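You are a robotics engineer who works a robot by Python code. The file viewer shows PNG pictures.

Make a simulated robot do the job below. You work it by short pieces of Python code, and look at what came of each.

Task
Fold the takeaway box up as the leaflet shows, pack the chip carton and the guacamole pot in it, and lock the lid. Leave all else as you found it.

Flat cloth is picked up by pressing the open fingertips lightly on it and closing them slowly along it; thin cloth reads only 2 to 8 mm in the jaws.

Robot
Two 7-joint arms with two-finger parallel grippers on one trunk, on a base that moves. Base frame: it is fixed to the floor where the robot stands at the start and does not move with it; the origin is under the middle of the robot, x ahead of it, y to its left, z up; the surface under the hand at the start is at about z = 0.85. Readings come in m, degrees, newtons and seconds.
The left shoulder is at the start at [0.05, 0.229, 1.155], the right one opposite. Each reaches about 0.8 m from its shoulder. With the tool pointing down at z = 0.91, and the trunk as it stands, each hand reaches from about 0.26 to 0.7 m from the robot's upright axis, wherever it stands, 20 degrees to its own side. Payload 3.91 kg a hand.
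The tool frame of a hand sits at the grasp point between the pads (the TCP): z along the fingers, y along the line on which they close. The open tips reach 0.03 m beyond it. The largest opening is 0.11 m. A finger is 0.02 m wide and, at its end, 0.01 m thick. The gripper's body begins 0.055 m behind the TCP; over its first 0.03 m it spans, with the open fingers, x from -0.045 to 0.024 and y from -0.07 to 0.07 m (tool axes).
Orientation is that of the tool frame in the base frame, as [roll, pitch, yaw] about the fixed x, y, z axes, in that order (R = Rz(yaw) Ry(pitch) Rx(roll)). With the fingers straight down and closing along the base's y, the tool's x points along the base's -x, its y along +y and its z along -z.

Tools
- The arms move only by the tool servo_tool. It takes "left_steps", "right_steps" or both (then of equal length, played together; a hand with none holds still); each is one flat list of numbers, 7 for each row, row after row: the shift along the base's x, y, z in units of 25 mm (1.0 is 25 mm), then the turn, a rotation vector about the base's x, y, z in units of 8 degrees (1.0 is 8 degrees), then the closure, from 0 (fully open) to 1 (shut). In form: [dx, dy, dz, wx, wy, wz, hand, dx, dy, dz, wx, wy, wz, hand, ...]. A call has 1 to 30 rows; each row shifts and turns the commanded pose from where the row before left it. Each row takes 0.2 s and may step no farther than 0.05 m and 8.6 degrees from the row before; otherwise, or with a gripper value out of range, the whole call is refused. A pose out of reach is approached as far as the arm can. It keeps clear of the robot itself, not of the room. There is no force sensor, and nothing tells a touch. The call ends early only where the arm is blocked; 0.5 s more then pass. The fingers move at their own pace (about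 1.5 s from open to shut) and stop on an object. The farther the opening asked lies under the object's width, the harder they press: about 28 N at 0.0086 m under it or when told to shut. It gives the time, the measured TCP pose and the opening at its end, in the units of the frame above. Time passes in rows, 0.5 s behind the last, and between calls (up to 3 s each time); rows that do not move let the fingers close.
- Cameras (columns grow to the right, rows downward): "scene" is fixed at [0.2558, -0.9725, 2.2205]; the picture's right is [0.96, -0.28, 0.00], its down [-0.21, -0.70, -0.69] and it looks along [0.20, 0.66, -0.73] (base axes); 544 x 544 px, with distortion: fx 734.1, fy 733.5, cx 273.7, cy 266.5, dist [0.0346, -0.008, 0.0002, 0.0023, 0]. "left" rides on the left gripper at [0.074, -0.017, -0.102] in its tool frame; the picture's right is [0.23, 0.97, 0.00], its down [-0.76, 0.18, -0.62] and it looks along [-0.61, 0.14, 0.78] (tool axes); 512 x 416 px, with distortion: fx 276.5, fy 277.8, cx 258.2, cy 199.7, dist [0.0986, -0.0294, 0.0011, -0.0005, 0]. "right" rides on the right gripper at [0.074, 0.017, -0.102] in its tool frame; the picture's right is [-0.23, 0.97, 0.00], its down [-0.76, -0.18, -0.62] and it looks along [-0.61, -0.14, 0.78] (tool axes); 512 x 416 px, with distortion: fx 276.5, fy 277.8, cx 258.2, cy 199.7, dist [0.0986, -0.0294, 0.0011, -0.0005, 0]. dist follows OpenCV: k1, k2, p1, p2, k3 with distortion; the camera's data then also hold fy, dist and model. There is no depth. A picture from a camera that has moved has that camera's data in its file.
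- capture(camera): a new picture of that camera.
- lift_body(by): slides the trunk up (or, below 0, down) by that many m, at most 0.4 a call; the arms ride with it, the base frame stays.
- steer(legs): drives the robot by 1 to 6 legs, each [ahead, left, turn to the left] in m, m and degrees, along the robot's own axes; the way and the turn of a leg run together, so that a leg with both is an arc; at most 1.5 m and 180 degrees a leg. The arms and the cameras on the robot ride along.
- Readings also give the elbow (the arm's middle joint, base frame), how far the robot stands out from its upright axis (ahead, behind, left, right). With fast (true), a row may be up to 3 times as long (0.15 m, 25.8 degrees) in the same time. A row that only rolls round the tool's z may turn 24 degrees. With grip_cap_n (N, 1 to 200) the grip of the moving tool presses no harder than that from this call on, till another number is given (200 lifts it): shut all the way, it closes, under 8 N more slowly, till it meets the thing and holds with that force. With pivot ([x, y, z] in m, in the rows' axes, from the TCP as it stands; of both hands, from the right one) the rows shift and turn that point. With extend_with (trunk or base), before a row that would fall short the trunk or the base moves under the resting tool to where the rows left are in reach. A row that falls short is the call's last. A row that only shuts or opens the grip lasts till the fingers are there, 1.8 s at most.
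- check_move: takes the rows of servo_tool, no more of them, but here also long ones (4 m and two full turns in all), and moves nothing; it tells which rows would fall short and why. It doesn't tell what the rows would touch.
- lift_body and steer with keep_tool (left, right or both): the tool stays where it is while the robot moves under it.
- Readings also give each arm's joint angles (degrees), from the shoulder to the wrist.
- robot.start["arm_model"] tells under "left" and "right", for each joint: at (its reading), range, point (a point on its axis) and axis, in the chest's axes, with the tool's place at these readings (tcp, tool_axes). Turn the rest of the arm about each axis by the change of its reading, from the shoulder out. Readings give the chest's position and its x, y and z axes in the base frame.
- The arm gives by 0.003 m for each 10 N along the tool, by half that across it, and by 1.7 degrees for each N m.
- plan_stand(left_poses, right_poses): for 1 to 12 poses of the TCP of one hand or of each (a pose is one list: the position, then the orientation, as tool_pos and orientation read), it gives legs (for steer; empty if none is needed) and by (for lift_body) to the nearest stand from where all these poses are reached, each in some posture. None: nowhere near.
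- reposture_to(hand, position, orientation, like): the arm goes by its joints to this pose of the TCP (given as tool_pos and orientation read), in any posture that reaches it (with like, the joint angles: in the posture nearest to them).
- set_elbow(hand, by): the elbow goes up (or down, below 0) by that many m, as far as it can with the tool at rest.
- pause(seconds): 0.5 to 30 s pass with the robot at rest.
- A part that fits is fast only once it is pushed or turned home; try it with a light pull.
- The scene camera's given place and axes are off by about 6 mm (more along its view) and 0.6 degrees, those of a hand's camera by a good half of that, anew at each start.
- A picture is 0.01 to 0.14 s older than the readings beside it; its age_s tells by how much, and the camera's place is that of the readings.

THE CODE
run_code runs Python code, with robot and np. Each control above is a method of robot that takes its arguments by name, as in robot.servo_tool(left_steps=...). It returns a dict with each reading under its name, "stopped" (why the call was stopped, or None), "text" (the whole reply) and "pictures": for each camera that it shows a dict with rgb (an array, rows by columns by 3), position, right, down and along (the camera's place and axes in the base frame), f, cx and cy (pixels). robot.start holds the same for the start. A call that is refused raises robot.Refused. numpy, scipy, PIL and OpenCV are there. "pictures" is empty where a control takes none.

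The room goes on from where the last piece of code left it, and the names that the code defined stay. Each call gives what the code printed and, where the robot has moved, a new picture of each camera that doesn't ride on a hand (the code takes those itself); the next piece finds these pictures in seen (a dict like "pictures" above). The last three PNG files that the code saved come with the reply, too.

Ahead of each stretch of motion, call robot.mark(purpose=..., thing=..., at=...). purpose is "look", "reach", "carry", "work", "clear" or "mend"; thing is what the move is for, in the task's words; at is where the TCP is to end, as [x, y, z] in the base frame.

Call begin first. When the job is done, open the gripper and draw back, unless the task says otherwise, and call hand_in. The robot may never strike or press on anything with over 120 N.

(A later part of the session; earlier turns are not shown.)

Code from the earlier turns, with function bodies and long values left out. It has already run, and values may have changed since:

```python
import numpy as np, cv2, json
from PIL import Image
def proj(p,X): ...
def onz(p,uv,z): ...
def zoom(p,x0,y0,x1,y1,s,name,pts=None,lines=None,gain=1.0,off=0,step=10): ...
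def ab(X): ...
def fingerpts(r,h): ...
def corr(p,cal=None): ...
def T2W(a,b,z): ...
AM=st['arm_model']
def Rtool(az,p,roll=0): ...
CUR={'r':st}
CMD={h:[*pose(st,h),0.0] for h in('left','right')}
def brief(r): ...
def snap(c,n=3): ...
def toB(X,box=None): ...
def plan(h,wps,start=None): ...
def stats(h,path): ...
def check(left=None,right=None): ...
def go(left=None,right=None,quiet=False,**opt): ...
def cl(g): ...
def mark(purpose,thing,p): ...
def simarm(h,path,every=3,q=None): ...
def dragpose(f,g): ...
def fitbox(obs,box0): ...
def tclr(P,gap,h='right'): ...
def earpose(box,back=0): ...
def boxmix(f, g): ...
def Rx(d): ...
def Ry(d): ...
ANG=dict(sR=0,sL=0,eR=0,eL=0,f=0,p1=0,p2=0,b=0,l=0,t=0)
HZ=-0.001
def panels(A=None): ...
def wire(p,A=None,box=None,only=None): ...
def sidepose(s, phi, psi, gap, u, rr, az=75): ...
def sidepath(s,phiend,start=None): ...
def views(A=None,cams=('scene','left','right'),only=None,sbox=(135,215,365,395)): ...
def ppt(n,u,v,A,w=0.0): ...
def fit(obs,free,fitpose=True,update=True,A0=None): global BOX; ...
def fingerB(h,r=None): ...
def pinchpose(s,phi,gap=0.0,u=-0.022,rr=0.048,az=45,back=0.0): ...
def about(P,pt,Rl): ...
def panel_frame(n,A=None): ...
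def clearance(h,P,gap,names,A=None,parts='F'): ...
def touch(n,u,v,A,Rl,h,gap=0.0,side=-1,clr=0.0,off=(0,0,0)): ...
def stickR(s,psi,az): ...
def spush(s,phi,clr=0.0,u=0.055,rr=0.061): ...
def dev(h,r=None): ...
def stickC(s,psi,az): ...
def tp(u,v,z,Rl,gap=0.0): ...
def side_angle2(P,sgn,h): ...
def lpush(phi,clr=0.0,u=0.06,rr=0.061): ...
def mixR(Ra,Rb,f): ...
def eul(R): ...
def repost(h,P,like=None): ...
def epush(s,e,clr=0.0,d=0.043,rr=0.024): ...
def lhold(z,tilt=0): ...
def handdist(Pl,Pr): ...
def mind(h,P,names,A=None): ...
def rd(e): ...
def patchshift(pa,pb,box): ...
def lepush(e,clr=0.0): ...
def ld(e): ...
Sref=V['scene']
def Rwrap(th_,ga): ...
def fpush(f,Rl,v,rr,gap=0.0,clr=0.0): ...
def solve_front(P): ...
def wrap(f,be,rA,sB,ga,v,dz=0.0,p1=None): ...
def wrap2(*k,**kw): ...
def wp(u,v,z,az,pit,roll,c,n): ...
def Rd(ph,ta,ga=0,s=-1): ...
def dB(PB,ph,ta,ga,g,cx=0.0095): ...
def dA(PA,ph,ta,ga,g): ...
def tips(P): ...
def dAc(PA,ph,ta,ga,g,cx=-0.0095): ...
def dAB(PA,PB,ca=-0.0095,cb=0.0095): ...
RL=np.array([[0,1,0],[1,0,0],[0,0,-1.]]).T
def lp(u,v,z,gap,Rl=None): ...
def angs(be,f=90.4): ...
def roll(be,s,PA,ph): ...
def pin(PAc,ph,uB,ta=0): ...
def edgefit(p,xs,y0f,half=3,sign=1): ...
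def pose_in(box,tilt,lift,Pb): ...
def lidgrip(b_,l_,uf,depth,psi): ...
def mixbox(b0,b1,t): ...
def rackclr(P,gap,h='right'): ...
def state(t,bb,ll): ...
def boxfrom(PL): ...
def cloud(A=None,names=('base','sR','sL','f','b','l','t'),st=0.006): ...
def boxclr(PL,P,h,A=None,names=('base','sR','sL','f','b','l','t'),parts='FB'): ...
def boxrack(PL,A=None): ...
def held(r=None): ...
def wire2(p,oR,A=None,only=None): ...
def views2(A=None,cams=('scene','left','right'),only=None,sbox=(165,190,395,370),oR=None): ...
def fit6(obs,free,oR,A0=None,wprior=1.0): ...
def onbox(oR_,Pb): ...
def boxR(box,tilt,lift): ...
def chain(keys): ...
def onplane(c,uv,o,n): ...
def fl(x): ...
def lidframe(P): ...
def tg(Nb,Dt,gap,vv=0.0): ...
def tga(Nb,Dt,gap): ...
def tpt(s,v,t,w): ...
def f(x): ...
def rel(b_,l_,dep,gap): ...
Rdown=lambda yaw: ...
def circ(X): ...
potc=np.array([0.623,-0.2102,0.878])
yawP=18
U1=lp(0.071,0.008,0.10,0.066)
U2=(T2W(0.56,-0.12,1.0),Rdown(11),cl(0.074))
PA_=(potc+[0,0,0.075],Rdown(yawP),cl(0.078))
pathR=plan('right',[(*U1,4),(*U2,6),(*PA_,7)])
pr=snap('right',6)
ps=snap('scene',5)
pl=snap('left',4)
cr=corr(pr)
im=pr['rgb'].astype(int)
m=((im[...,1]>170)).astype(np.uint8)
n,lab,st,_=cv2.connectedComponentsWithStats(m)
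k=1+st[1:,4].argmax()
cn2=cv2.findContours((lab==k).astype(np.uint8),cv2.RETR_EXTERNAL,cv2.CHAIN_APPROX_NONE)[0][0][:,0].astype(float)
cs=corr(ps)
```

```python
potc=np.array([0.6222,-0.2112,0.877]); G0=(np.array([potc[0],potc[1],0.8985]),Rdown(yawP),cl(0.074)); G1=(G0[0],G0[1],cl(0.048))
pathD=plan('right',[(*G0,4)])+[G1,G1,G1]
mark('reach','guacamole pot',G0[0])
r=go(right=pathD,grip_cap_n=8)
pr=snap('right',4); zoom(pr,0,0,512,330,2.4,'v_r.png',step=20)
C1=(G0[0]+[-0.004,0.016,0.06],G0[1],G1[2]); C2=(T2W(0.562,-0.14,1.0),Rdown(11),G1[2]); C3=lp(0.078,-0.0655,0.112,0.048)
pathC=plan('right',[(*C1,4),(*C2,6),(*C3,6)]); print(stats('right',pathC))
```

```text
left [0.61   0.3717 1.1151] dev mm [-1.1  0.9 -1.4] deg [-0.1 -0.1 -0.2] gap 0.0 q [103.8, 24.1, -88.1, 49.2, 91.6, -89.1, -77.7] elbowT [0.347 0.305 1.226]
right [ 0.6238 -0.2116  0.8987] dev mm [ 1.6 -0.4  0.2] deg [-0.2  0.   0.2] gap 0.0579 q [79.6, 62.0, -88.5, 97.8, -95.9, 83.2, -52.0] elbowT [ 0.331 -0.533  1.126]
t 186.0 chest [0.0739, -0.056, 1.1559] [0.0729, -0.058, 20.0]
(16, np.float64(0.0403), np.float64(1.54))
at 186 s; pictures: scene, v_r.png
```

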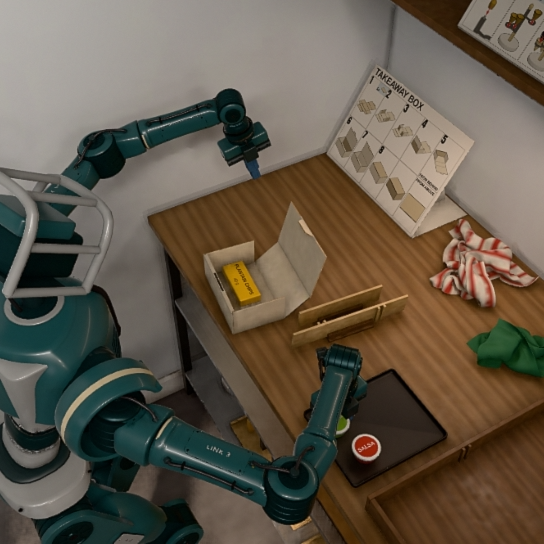

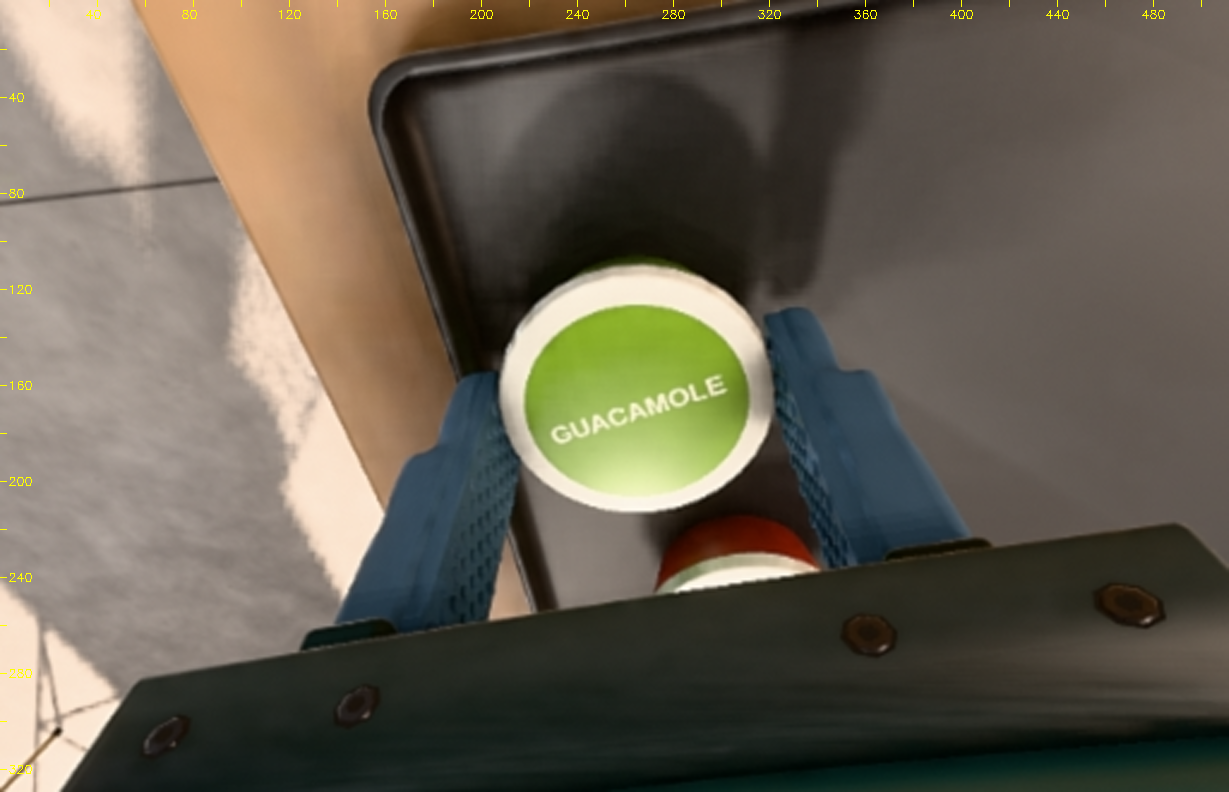

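```python
mark('carry','guacamole pot',C3[0])
r=go(right=pathC)
V=views(cams=('left','right'))
cl_=corr(V['left']); pr=V['right']
```

```text
left [0.61   0.3716 1.1152] dev mm [-1.1  0.8 -1.3] deg [-0.1 -0.1 -0.2] gap 0.0 q [104.1, 23.9, -88.0, 48.7, 91.7, -89.4, -77.9] elbowT [0.346 0.304 1.225]
right [0.5566 0.1448 0.9955] dev mm [-0.2  2.1  1. ] deg [ 0.1 -0.2  0.3] gap 0.0579 q [92.1, 4.3, -87.0, 65.5, -89.6, 93.6, -13.9] elbowT [ 0.446 -0.258  1.165]
t 189.7 chest [0.0743, -0.0557, 1.1529] [0.0729, -0.058, 20.0]
at 190 s; pictures: scene, v_l.png, v_r.png
```

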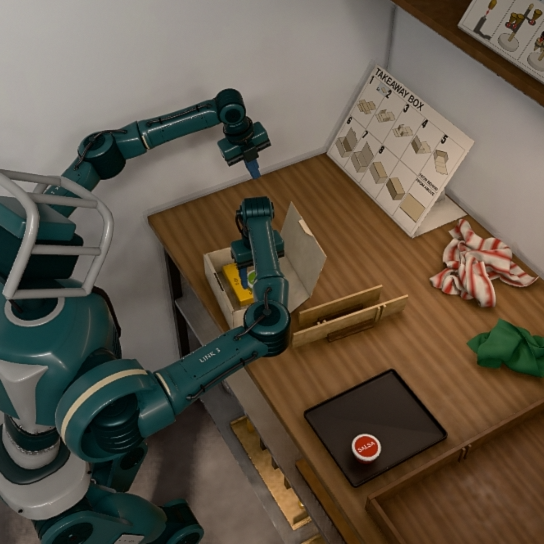

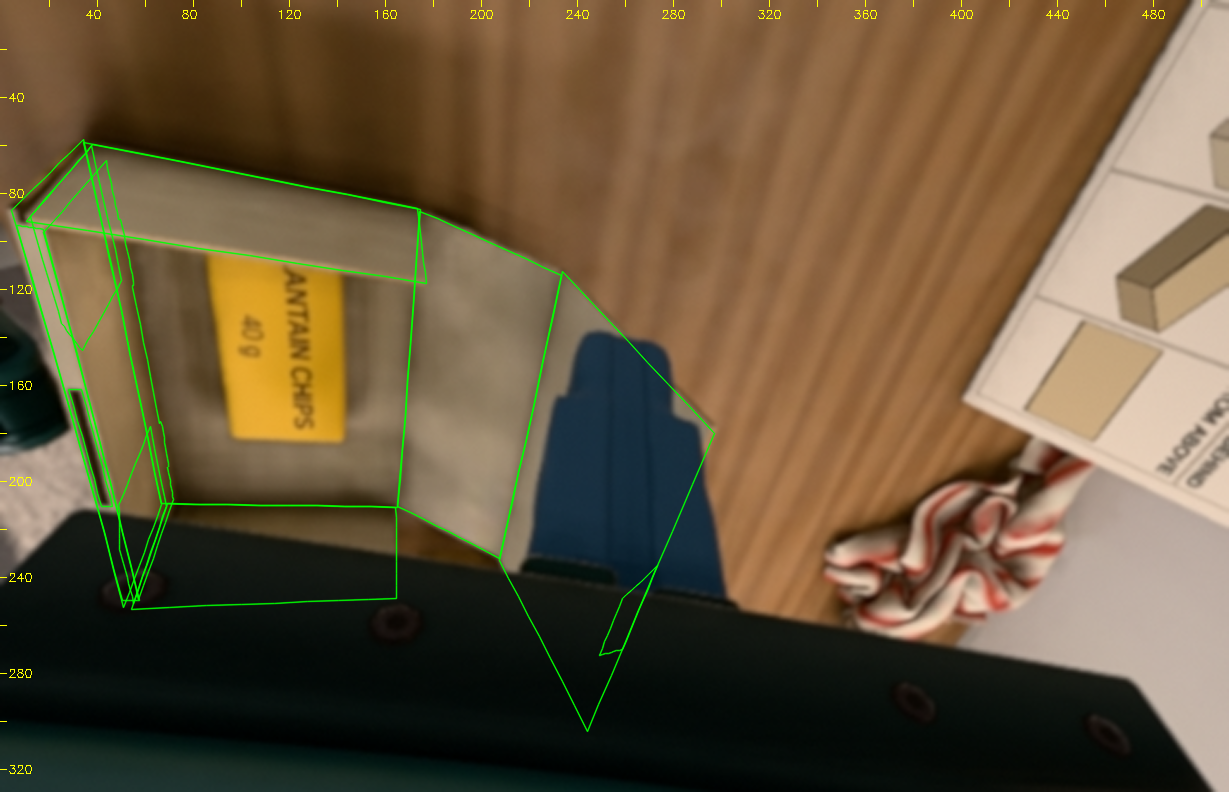

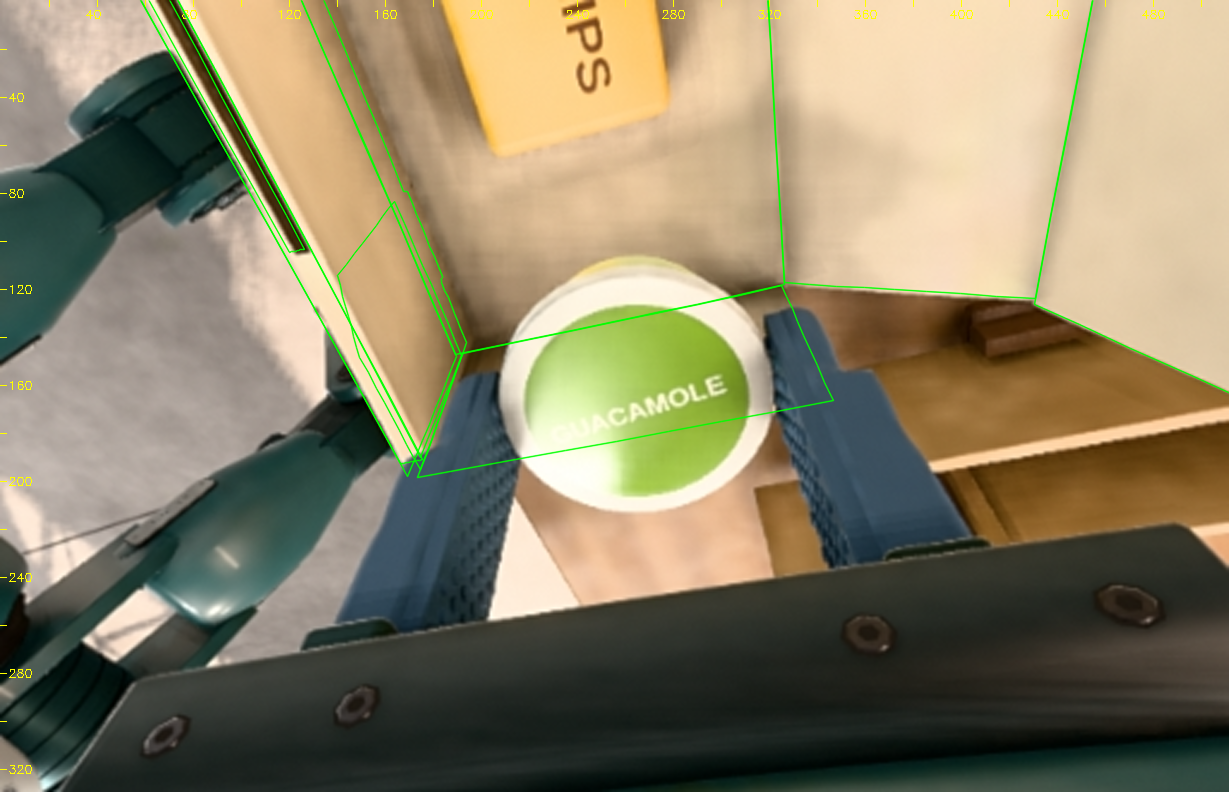

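```python
cr=corr(pr); tz=fingerB('right').mean(0); print(tz)
X=toB(onz(cr,[(207.3,162),(321.5,158),(264,115),(266,212),(222,196),(308,193)],0.8525+tz[2]+0.009)); print(circ(X))
print('carton',toB(onz(cr,[(208,64),(277,45)],0.8525+0.021)).round(4))
D1=lp(0.078,-0.061,0.06,0.048); D2=lp(0.078,-0.066,0.03,0.048); D3=lp(0.078,-0.0665,0.0142,0.048); D4=lp(0.078,-0.0665,0.0142,0.068)
pathP=plan('right',[(*D1,3),(*D2,2),(*D3,3)])+[D4]
mark('carry','guacamole pot',D3[0])
r=go(right=pathP)
V=views(cams=('left','right'))
```

```text
[ 0.0781 -0.0634  0.113 ]
(array([ 0.08  , -0.066 ,  0.0288]), np.float64(0.0002))
carton [[ 0.047  -0.0324  0.021 ]
 [ 0.0981 -0.0316  0.021 ]]
left [0.61   0.3717 1.1151] dev mm [-1.1  0.9 -1.4] deg [-0.1 -0.1 -0.2] gap 0.0 q [104.1, 23.9, -88.0, 48.7, 91.7, -89.4, -77.9] elbowT [0.346 0.304 1.225]
right [0.5566 0.1428 0.8958] dev mm [-0.2  1.1 -0.9] deg [ 0.1 -0.2  0.3] gap 0.0677 q [83.3, 4.1, -92.1, 64.6, -95.1, 84.6, -14.3] elbowT [ 0.443 -0.257  1.113]
t 191.8 chest [0.0742, -0.0557, 1.1529] [0.0729, -0.058, 20.0]
at 192 s; pictures: scene, v_l.png, v_r.png
```

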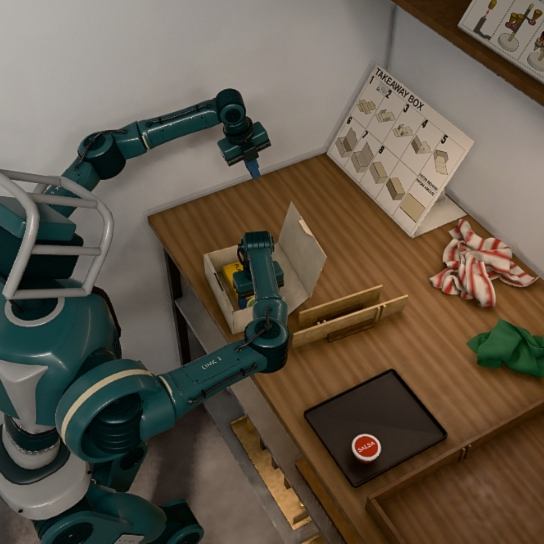

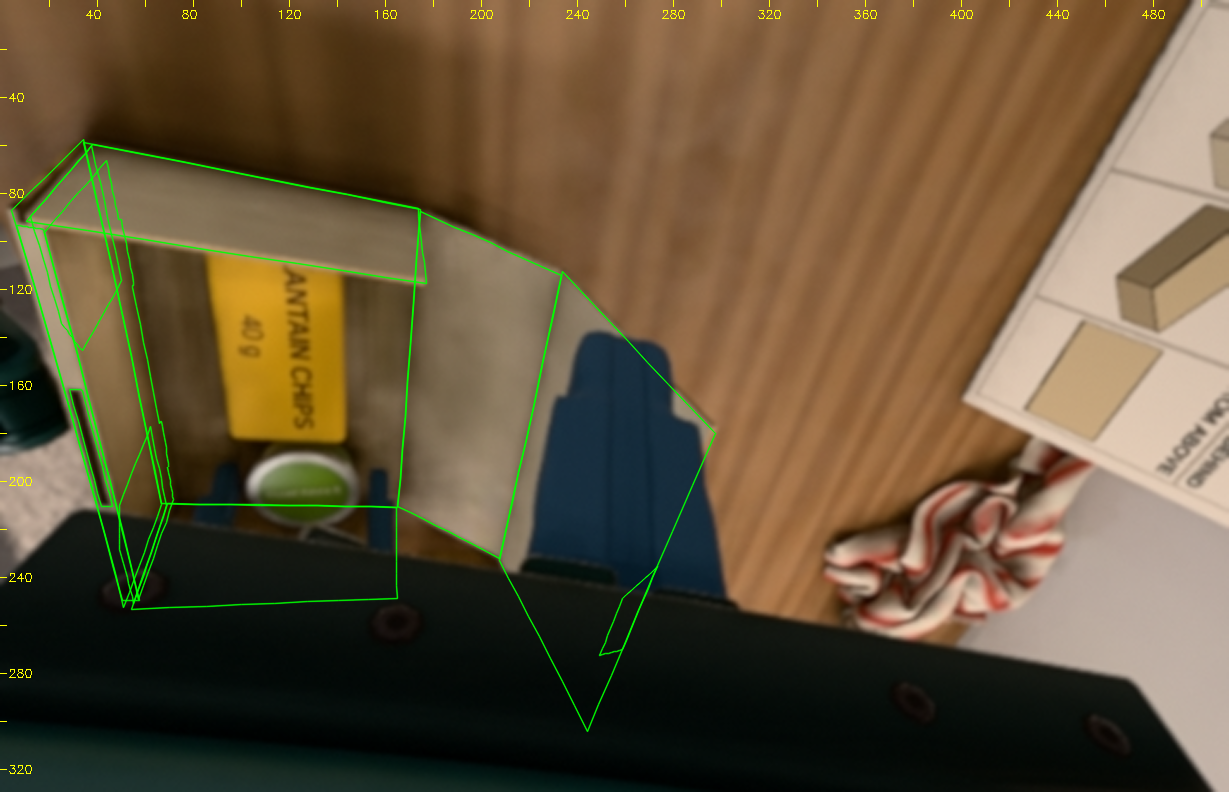

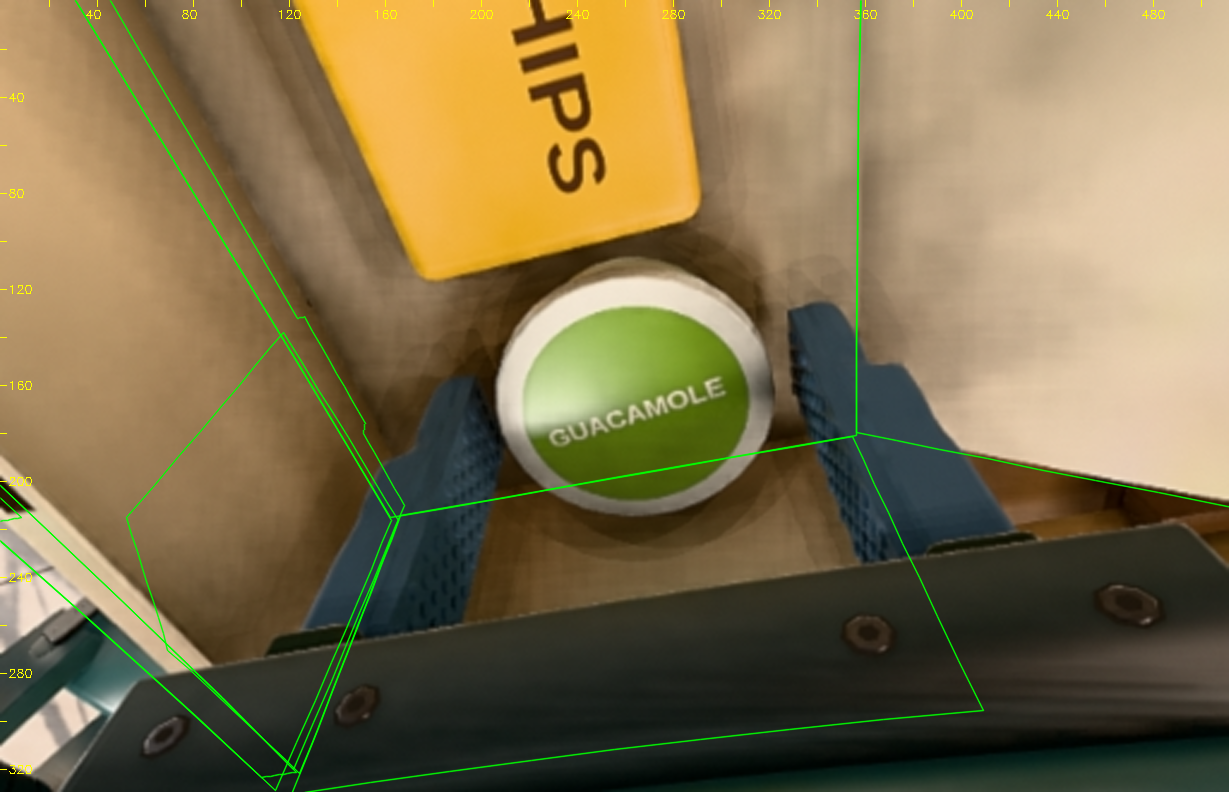

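```python
ANG['sR']=91
V=views(only=['b','l','t','f','p','slot'])
Image.fromarray(np.clip(V['scene']['rgb'],0,255).astype(np.uint8)).resize((1088,1088)).save('full.png')
brief(CUR['r'])
```

```text
left [0.61   0.3717 1.1151] dev mm [-1.1  0.9 -1.4] deg [-0.1 -0.1 -0.2] gap 0.0 q [104.1, 23.9, -88.0, 48.7, 91.7, -89.4, -77.9] elbowT [0.346 0.304 1.225]
right [0.5566 0.1428 0.8958] dev mm [-0.2  1.1 -0.9] deg [ 0.1 -0.2  0.3] gap 0.0677 q [83.3, 4.1, -92.1, 64.6, -95.1, 84.6, -14.3] elbowT [ 0.443 -0.257  1.113]
t 191.8 chest [0.0742, -0.0557, 1.1529] [0.0729, -0.058, 20.0]
at 192 s; pictures: v_l.png, v_r.png, full.png
```

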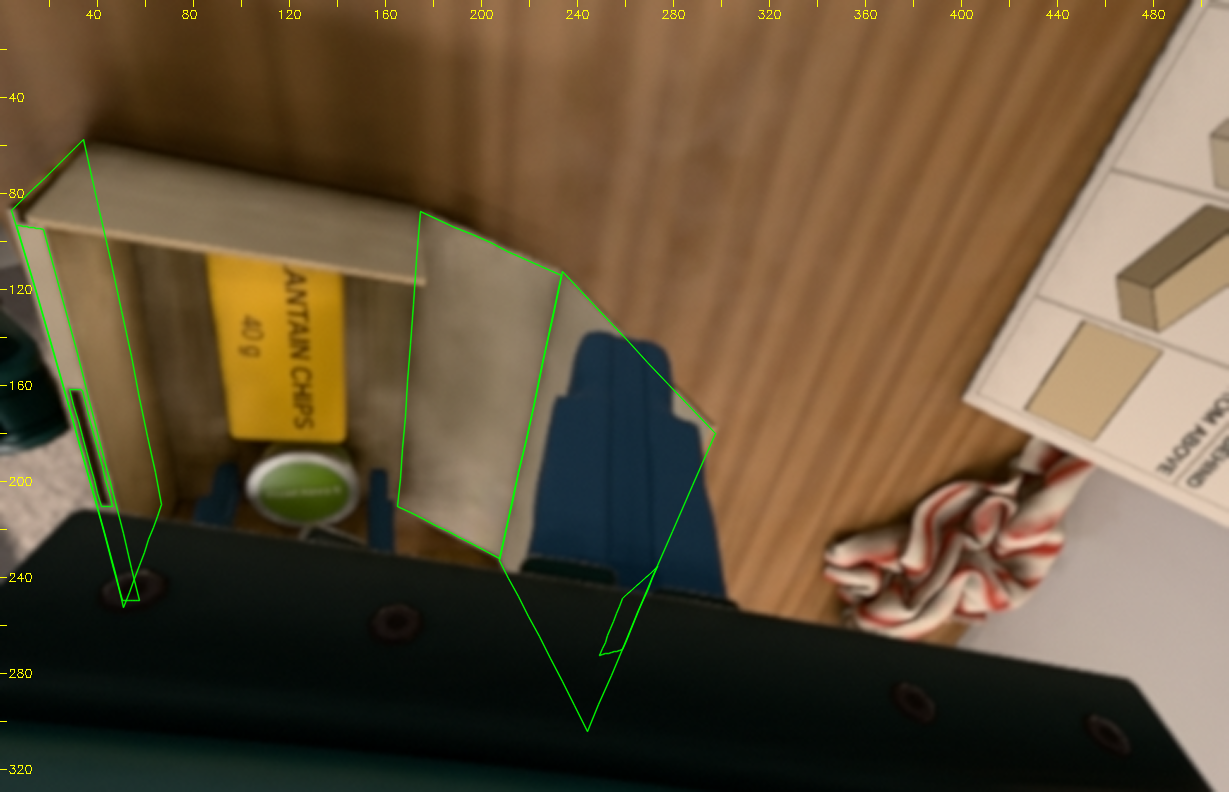

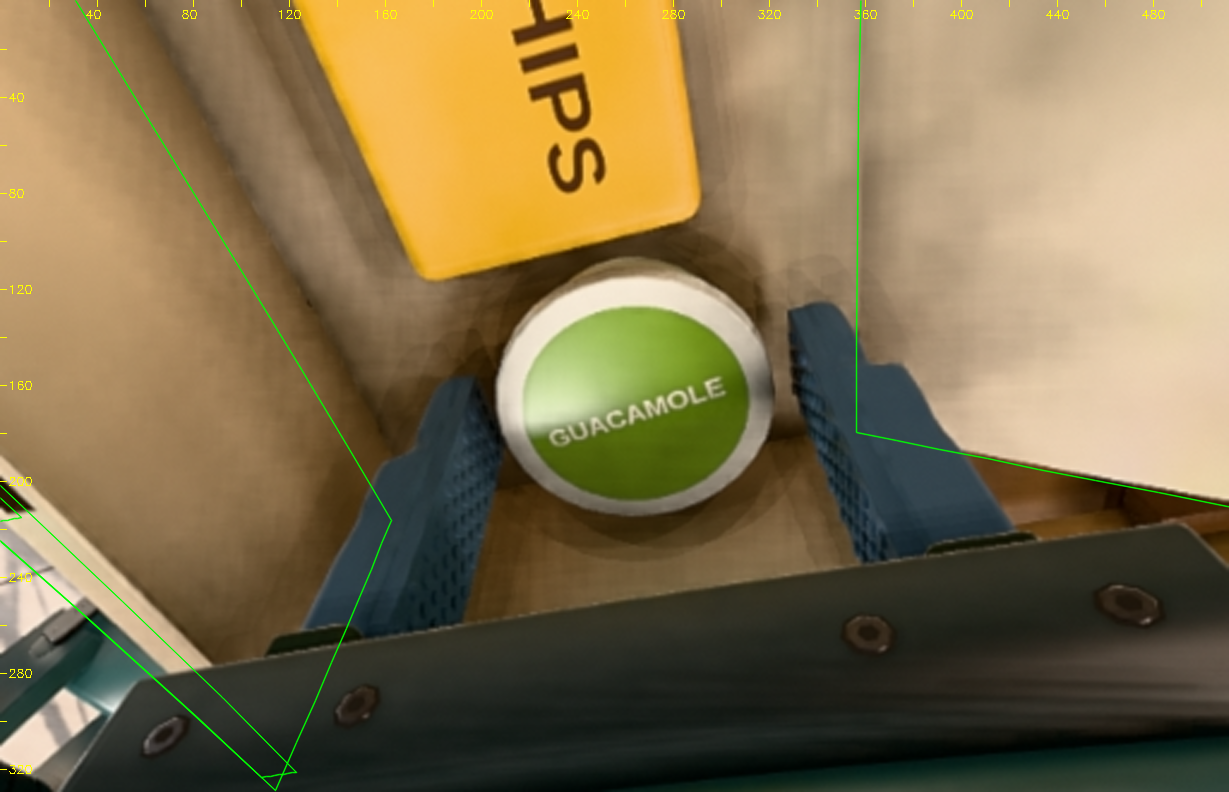

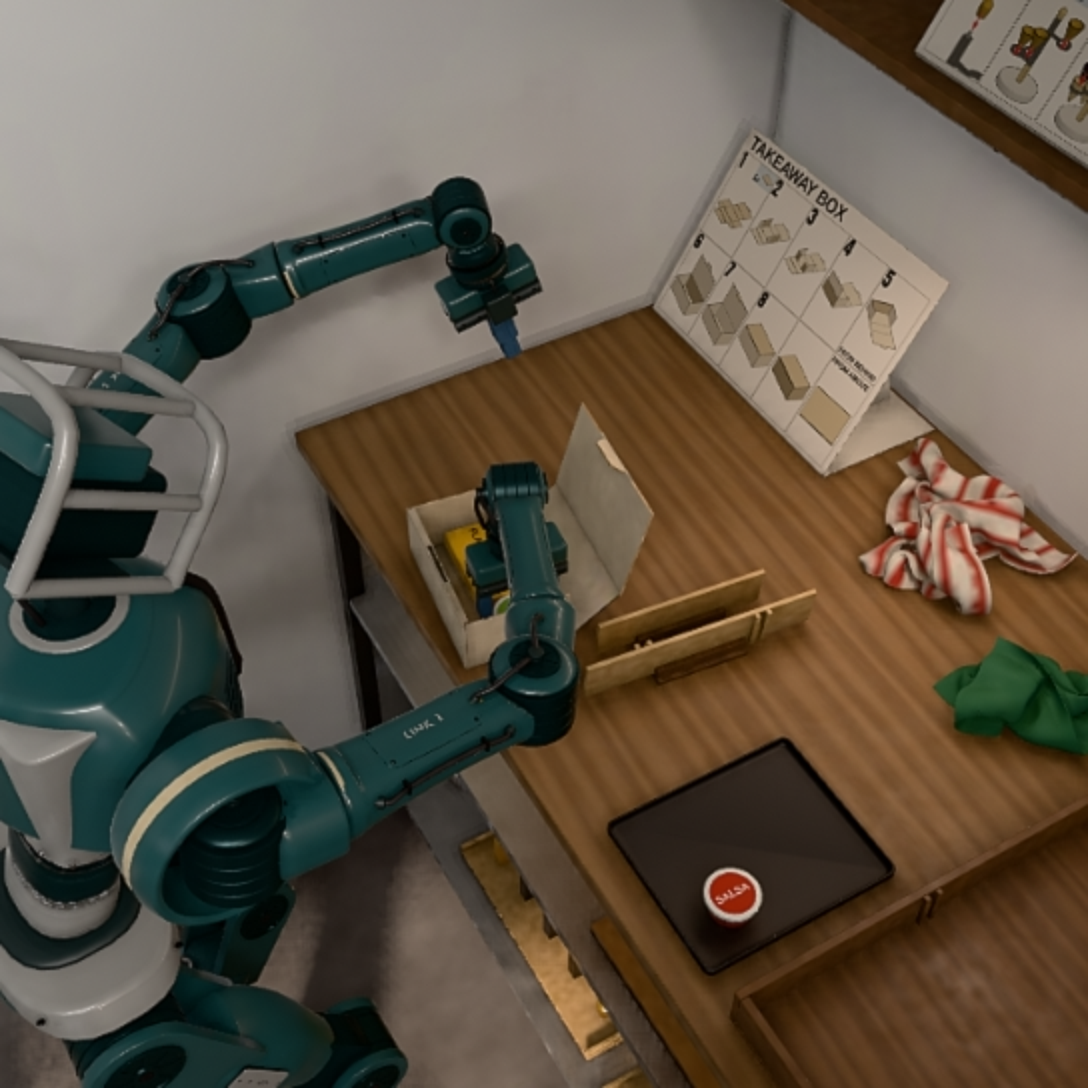

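```python
LL=0.1285; TL=0.0193
def lidpt(s,b,l,w=0.0):
    H=np.array([.132+.081*np.cos(np.radians(b)),HZ+.081*np.sin(np.radians(b))]); a=np.radians(b+l)
    return H+s*np.array([np.cos(a),np.sin(a)])+w*np.array([np.sin(a),-np.cos(a)])   # w>0: outer side
def tiptong(b,l,t):
    a=np.radians(b+l+t); return lidpt(LL,b,l)+TL*np.array([np.cos(a),np.sin(a)])
TA=25
RH=Ry(-TA)@RL
print(RH[:,2],HZ)
dF=np.array([np.sin(np.radians(TA)),-np.cos(np.radians(TA))]); nF=np.array([-np.cos(np.radians(TA)),-np.sin(np.radians(TA))])
def cp(C,v=0.0):
    t=np.array(C)-0.0095*nF; return tp(t[0],v,t[1],RH)
E=lidpt(LL,ANG['b'],ANG['l'],.0008); print('edge',E)
RB=Rtool(72,25,180)
PB=tp(-0.0125,-0.04,0.056,RB)
for n in ['f','sR','p']: print(n,clearance('right',PB,0,[n],None,'F'),clearance('right',PB,0,[n],None,'B'))
for b,l in[(60,52),(75,60),(85,72),(87,80),(90,90)]: print(b,l,mind('right',PB,['l','b'],{'b':b,'l':l}))
print(tclr(PB,0),rackclr(PB,0))
g=0.068
pr=plan('right',[(*lp(0.078,-0.066,0.055,g),3),(*lp(0.074,-0.066,0.108,0.06),3),
   (*tp(0.015,-0.058,0.125,mixR(RL,RB,0.45),0.02),5),(*tp(-0.026,-0.048,0.092,mixR(RL,RB,0.88),0.0),5),(*tp(-0.020,-0.042,0.060,RB),3)])
C0=E+0.015*dF-0.007*nF
pl=plan('left',[(*CMD['left'],4),(*tp(0.205,0.09,0.225,Ry(-21)@RL),5),(*tp(0.243,0.012,0.203,RH),6),(*cp(C0,-0.005),4)])
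print(len(pl),len(pr),C0)
for i,(a,b_) in enumerate(zip(pl,pr)):
    print(i,'hd %.3f'%handdist(a,b_),'L',mind('left',a,['l','t','b']),'R',mind('right',b_,['f','i','p','sR','l']),rackclr(b_,0.11*(1-b_[2])))
qL=simarm('left',pl); qR=simarm('right',pr)
check(pl,pr)
```

```text
[ 0.4226  0.     -0.9063] -0.001
edge [0.2298 0.1727]
f {'f': (0.0018, [-0.066, -0.039, -0.002])} {'f': (0.0252, [-0.088, -0.125, -0.008])}
sR {'sR': (0.0149, [-0.012, -0.179, 0.003])} {'sR': (0.0282, [-0.009, -0.189, -0.024])}
p {'p': (0.0034, [-0.075, -0.065, 0.0])} {'p': (0.0297, [-0.07, -0.125, -0.01])}
60 52 0.115
75 60 0.063
85 72 0.024
87 80 0.014
90 90 0.005
[0.0489, 0.0531] (0.077, 0.049)
19 19 [0.2425 0.162 ]
0 hd 0.126 L 0.097 R 0.019 (0.056, 0.026)
1 hd 0.126 L 0.097 R 0.02 (0.063, 0.041)
2 hd 0.115 L 0.097 R 0.022 (0.064, 0.057)
3 hd 0.102 L 0.097 R 0.025 (0.065, 0.076)
4 hd 0.086 L 0.092 R 0.03 (0.073, 0.098)
5 hd 0.070 L 0.081 R 0.039 (0.08, 0.11)
6 hd 0.056 L 0.069 R 0.042 (0.083, 0.114)
7 hd 0.053 L 0.06 R 0.041 (0.086, 0.116)
8 hd 0.061 L 0.054 R 0.04 (0.093, 0.118)
9 hd 0.075 L 0.049 R 0.041 (0.103, 0.12)
10 hd 0.087 L 0.043 R 0.043 (0.113, 0.121)
11 hd 0.098 L 0.032 R 0.041 (0.12, 0.119)
12 hd 0.114 L 0.026 R 0.035 (0.114, 0.113)
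13 hd 0.131 L 0.025 R 0.027 (0.108, 0.105)
14 hd 0.147 L 0.022 R 0.022 (0.104, 0.095)
15 hd 0.157 L 0.016 R 0.019 (0.1, 0.085)
16 hd 0.161 L 0.01 R 0.015 (0.094, 0.074)
17 hd 0.165 L 0.007 R 0.011 (0.089, 0.061)
18 hd 0.167 L 0.005 R 0.009 (0.086, 0.053)
2 [104.  24. -88.  49.  92. -90. -78.] err 0.000 0.0 elb [0.349 0.303 1.225] wr [0.63  0.228 1.3  ]
5 [104.  22. -88.  48.  91. -87. -77.] err 0.000 0.0 elb [0.354 0.294 1.223] wr [0.634 0.211 1.296]
8 [102.  16. -88.  46.  89. -82. -74.] err 0.000 0.0 elb [0.368 0.262 1.219] wr [0.644 0.161 1.283]
11 [101.   9. -88.  42.  88. -78. -71.] err 0.000 0.0 elb [0.378 0.23  1.214] wr [0.651 0.115 1.27 ]
14 [100.   4. -89.  38.  86. -75. -70.] err 0.000 0.0 elb [0.385 0.199 1.207] wr [0.657 0.08  1.255]
17 [ 97.   1. -90.  36.  85. -72. -69.] err 0.000 0.0 elb [0.389 0.186 1.192] wr [0.662 0.064 1.224]
18 [ 97.   1. -90.  35.  85. -72. -69.] err 0.000 0.0 elb [0.389 0.184 1.189] wr [0.662 0.062 1.218]
2 [ 87.   5. -90.  66. -93.  88. -14.] err 0.000 0.0 elb [ 0.446 -0.259  1.136] wr [0.575 0.013 1.127]
5 [ 92.   5. -87.  67. -90.  93. -13.] err 0.000 0.0 elb [ 0.446 -0.26   1.163] wr [0.571 0.013 1.18 ]
8 [ 89.  16. -83.  89. -93.  82.   1.] err 0.000 0.0 elb [ 0.447 -0.322  1.15 ] wr [ 0.521 -0.032  1.185]
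11 [  81.   27.  -80.  110. -108.   66.   18.] err 0.000 0.0 elb [ 0.432 -0.382  1.113] wr [ 0.457 -0.085  1.156]
14 [  66.   33.  -79.  123. -136.   52.   33.] err 0.000 0.0 elb [ 0.402 -0.415  1.046] wr [ 0.405 -0.117  1.086]
17 [  52.   35.  -77.  122. -155.   41.   38.] err 0.000 0.0 elb [ 0.367 -0.427  0.992] wr [ 0.394 -0.128  1.019]
18 [  49.   35.  -76.  120. -158.   38.   38.] err 0.000 0.0 elb [ 0.36  -0.427  0.983] wr [ 0.393 -0.129  1.005]
left (19, np.float64(0.021), np.float64(1.67))
right (19, np.float64(0.0211), np.float64(7.96))
every row is in reach
at 192 s; pictures: scene
```

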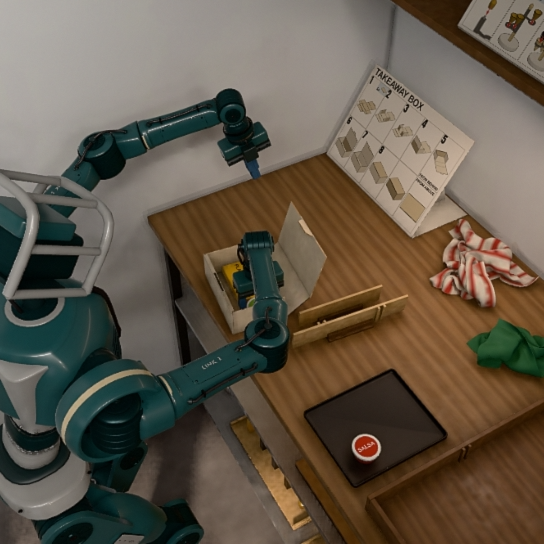

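```python
print(AM['right']['range'])
mark('reach','lid of the takeaway box (right hand steadies the front wall)',pl[-1][0])
r=go(pl,pr,grip_cap_n=30)
V=views(only=['b','l','t','f','p','slot'])
```

```text
[[-66.0, 170.0], [-23.0, 147.0], [-147.0, 147.0], [2.0, 144.0], [-164.0, 164.0], [-115.0, 115.0], [-172.0, 172.0]]
left [0.7113 0.2189 1.0449] dev mm [ 0.   1.8 -0.8] deg [ 0.  -0.1  0.2] gap 0.0 q [96.0, 0.5, -89.6, 34.9, 84.5, -71.6, -69.3] elbowT [0.389 0.185 1.19 ]
right [0.4495 0.1334 0.9252] dev mm [-1.5  2.4  0. ] deg [-0.2  0.  -0. ] gap 0.0001 q [50.5, 34.9, -78.3, 120.0, -159.4, 37.6, 40.0] elbowT [ 0.361 -0.427  0.989]
t 196.1 chest [0.0741, -0.0546, 1.1554] [0.0729, -0.0579, 20.0]
at 196 s; pictures: scene, v_s.png, v_l.png, v_r.png
```

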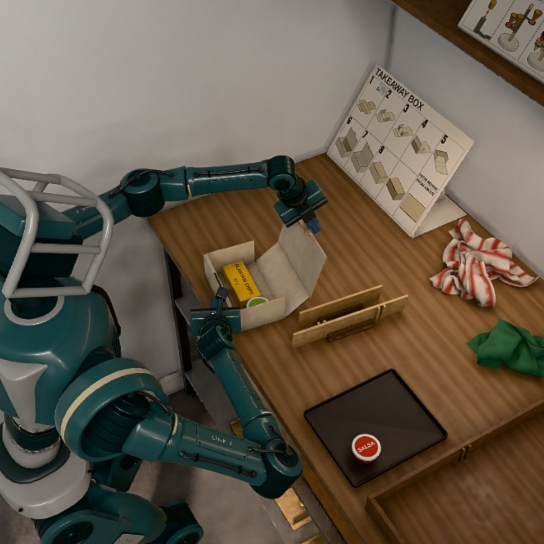

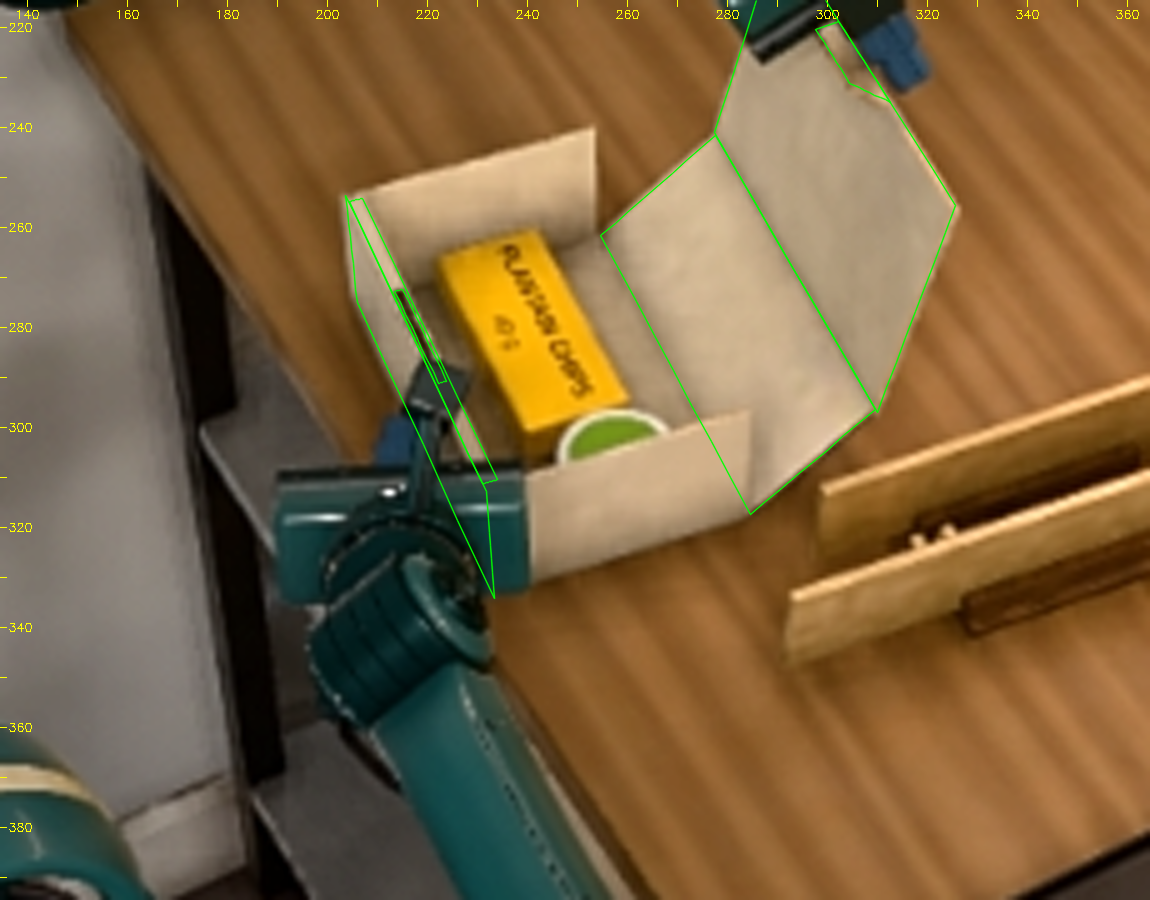

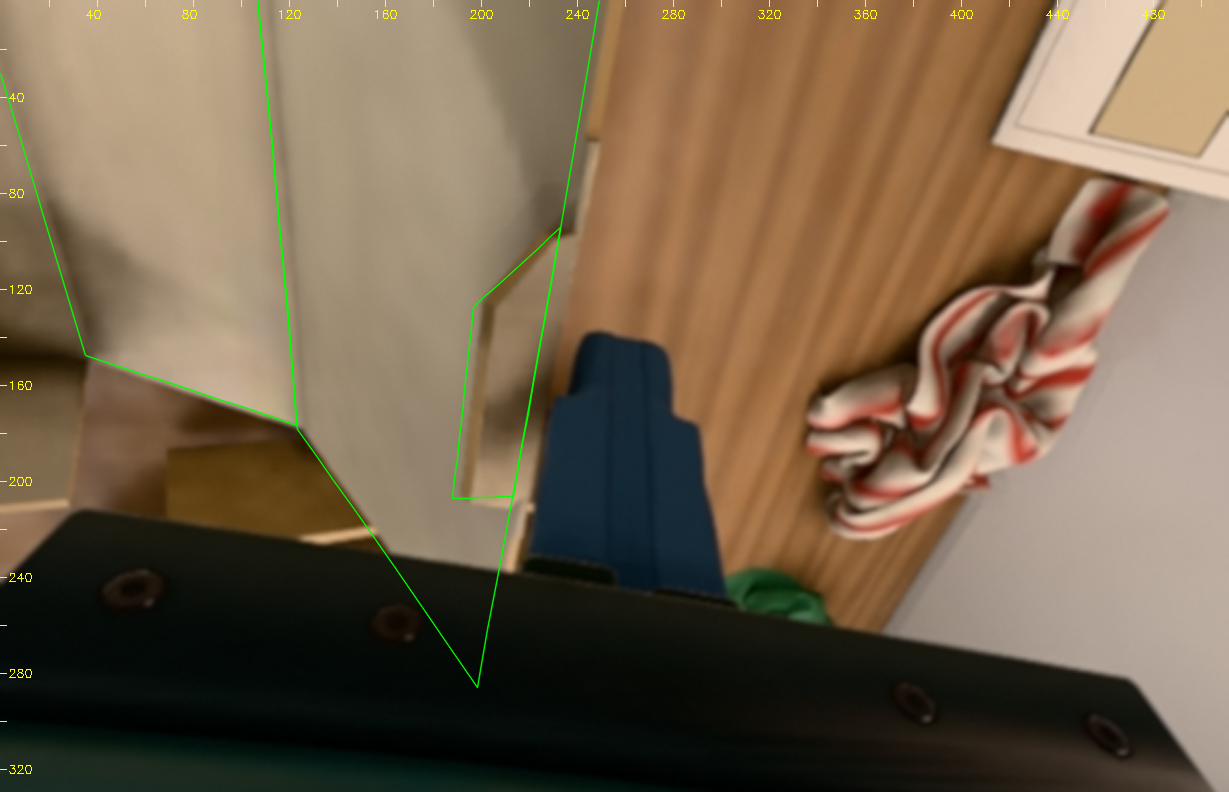

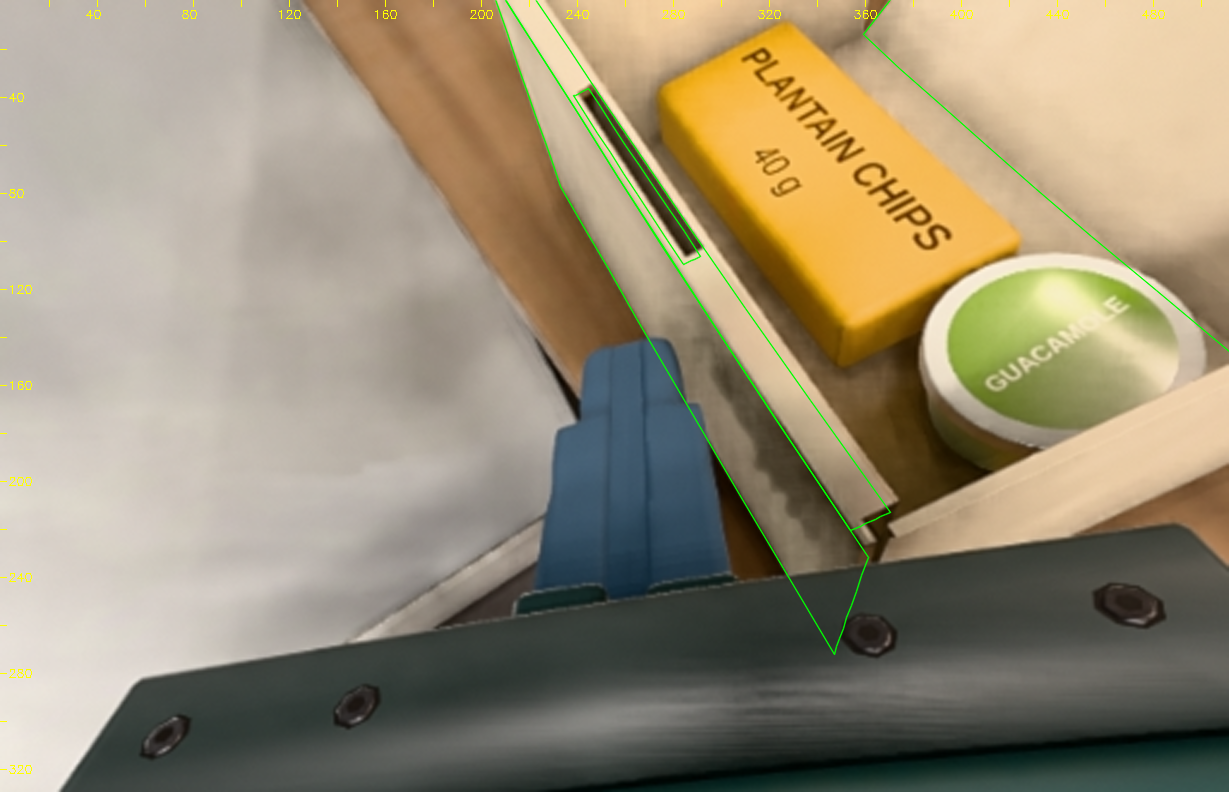

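```python
pR=V['right']; pL=V['left']; r=CUR['r']
fr=fingerpts(r,'right'); fl=fingerpts(r,'left')
zoom(pR,220,20,400,250,5,'a.png',pts=proj(corr(pR),fr),gain=1.0)
zoom(pL,170,40,320,250,5,'b.png',pts=proj(corr(pL),fl),gain=1.3)
print(toB(fr).round(4)); print(proj(corr(pR),fr).round(1)); print(toB(corr(pR)['position']),toB(corr(pL)['position']))
print(toB(fl).round(4))
```

```text
[[-0.0226 -0.0436  0.0509]
 [-0.0321 -0.0405  0.0509]
 [-0.02   -0.0355  0.069 ]
 [-0.0295 -0.0324  0.069 ]
 [-0.0225 -0.0436  0.0509]
 [-0.013  -0.0467  0.0509]
 [-0.0199 -0.0355  0.069 ]
 [-0.0104 -0.0386  0.069 ]]
[[260.9 174.7]
 [243.9 177.9]
 [252.6 143.3]
 [234.3 147.1]
 [261.1 174.6]
 [278.4 171.3]
 [252.8 143.2]
 [271.6 139.3]]
[[-0.0306 -0.1284  0.1841]] [[0.1824 0.0684 0.2801]]
[[ 0.2514 -0.0132  0.1652]
 [ 0.2423 -0.0132  0.161 ]
 [ 0.2513  0.0068  0.1652]
 [ 0.2423  0.0068  0.161 ]
 [ 0.2514 -0.0132  0.1652]
 [ 0.2605 -0.0132  0.1695]
 [ 0.2513  0.0068  0.1652]
 [ 0.2604  0.0068  0.1695]]
at 196 s; pictures: a.png, b.png
```

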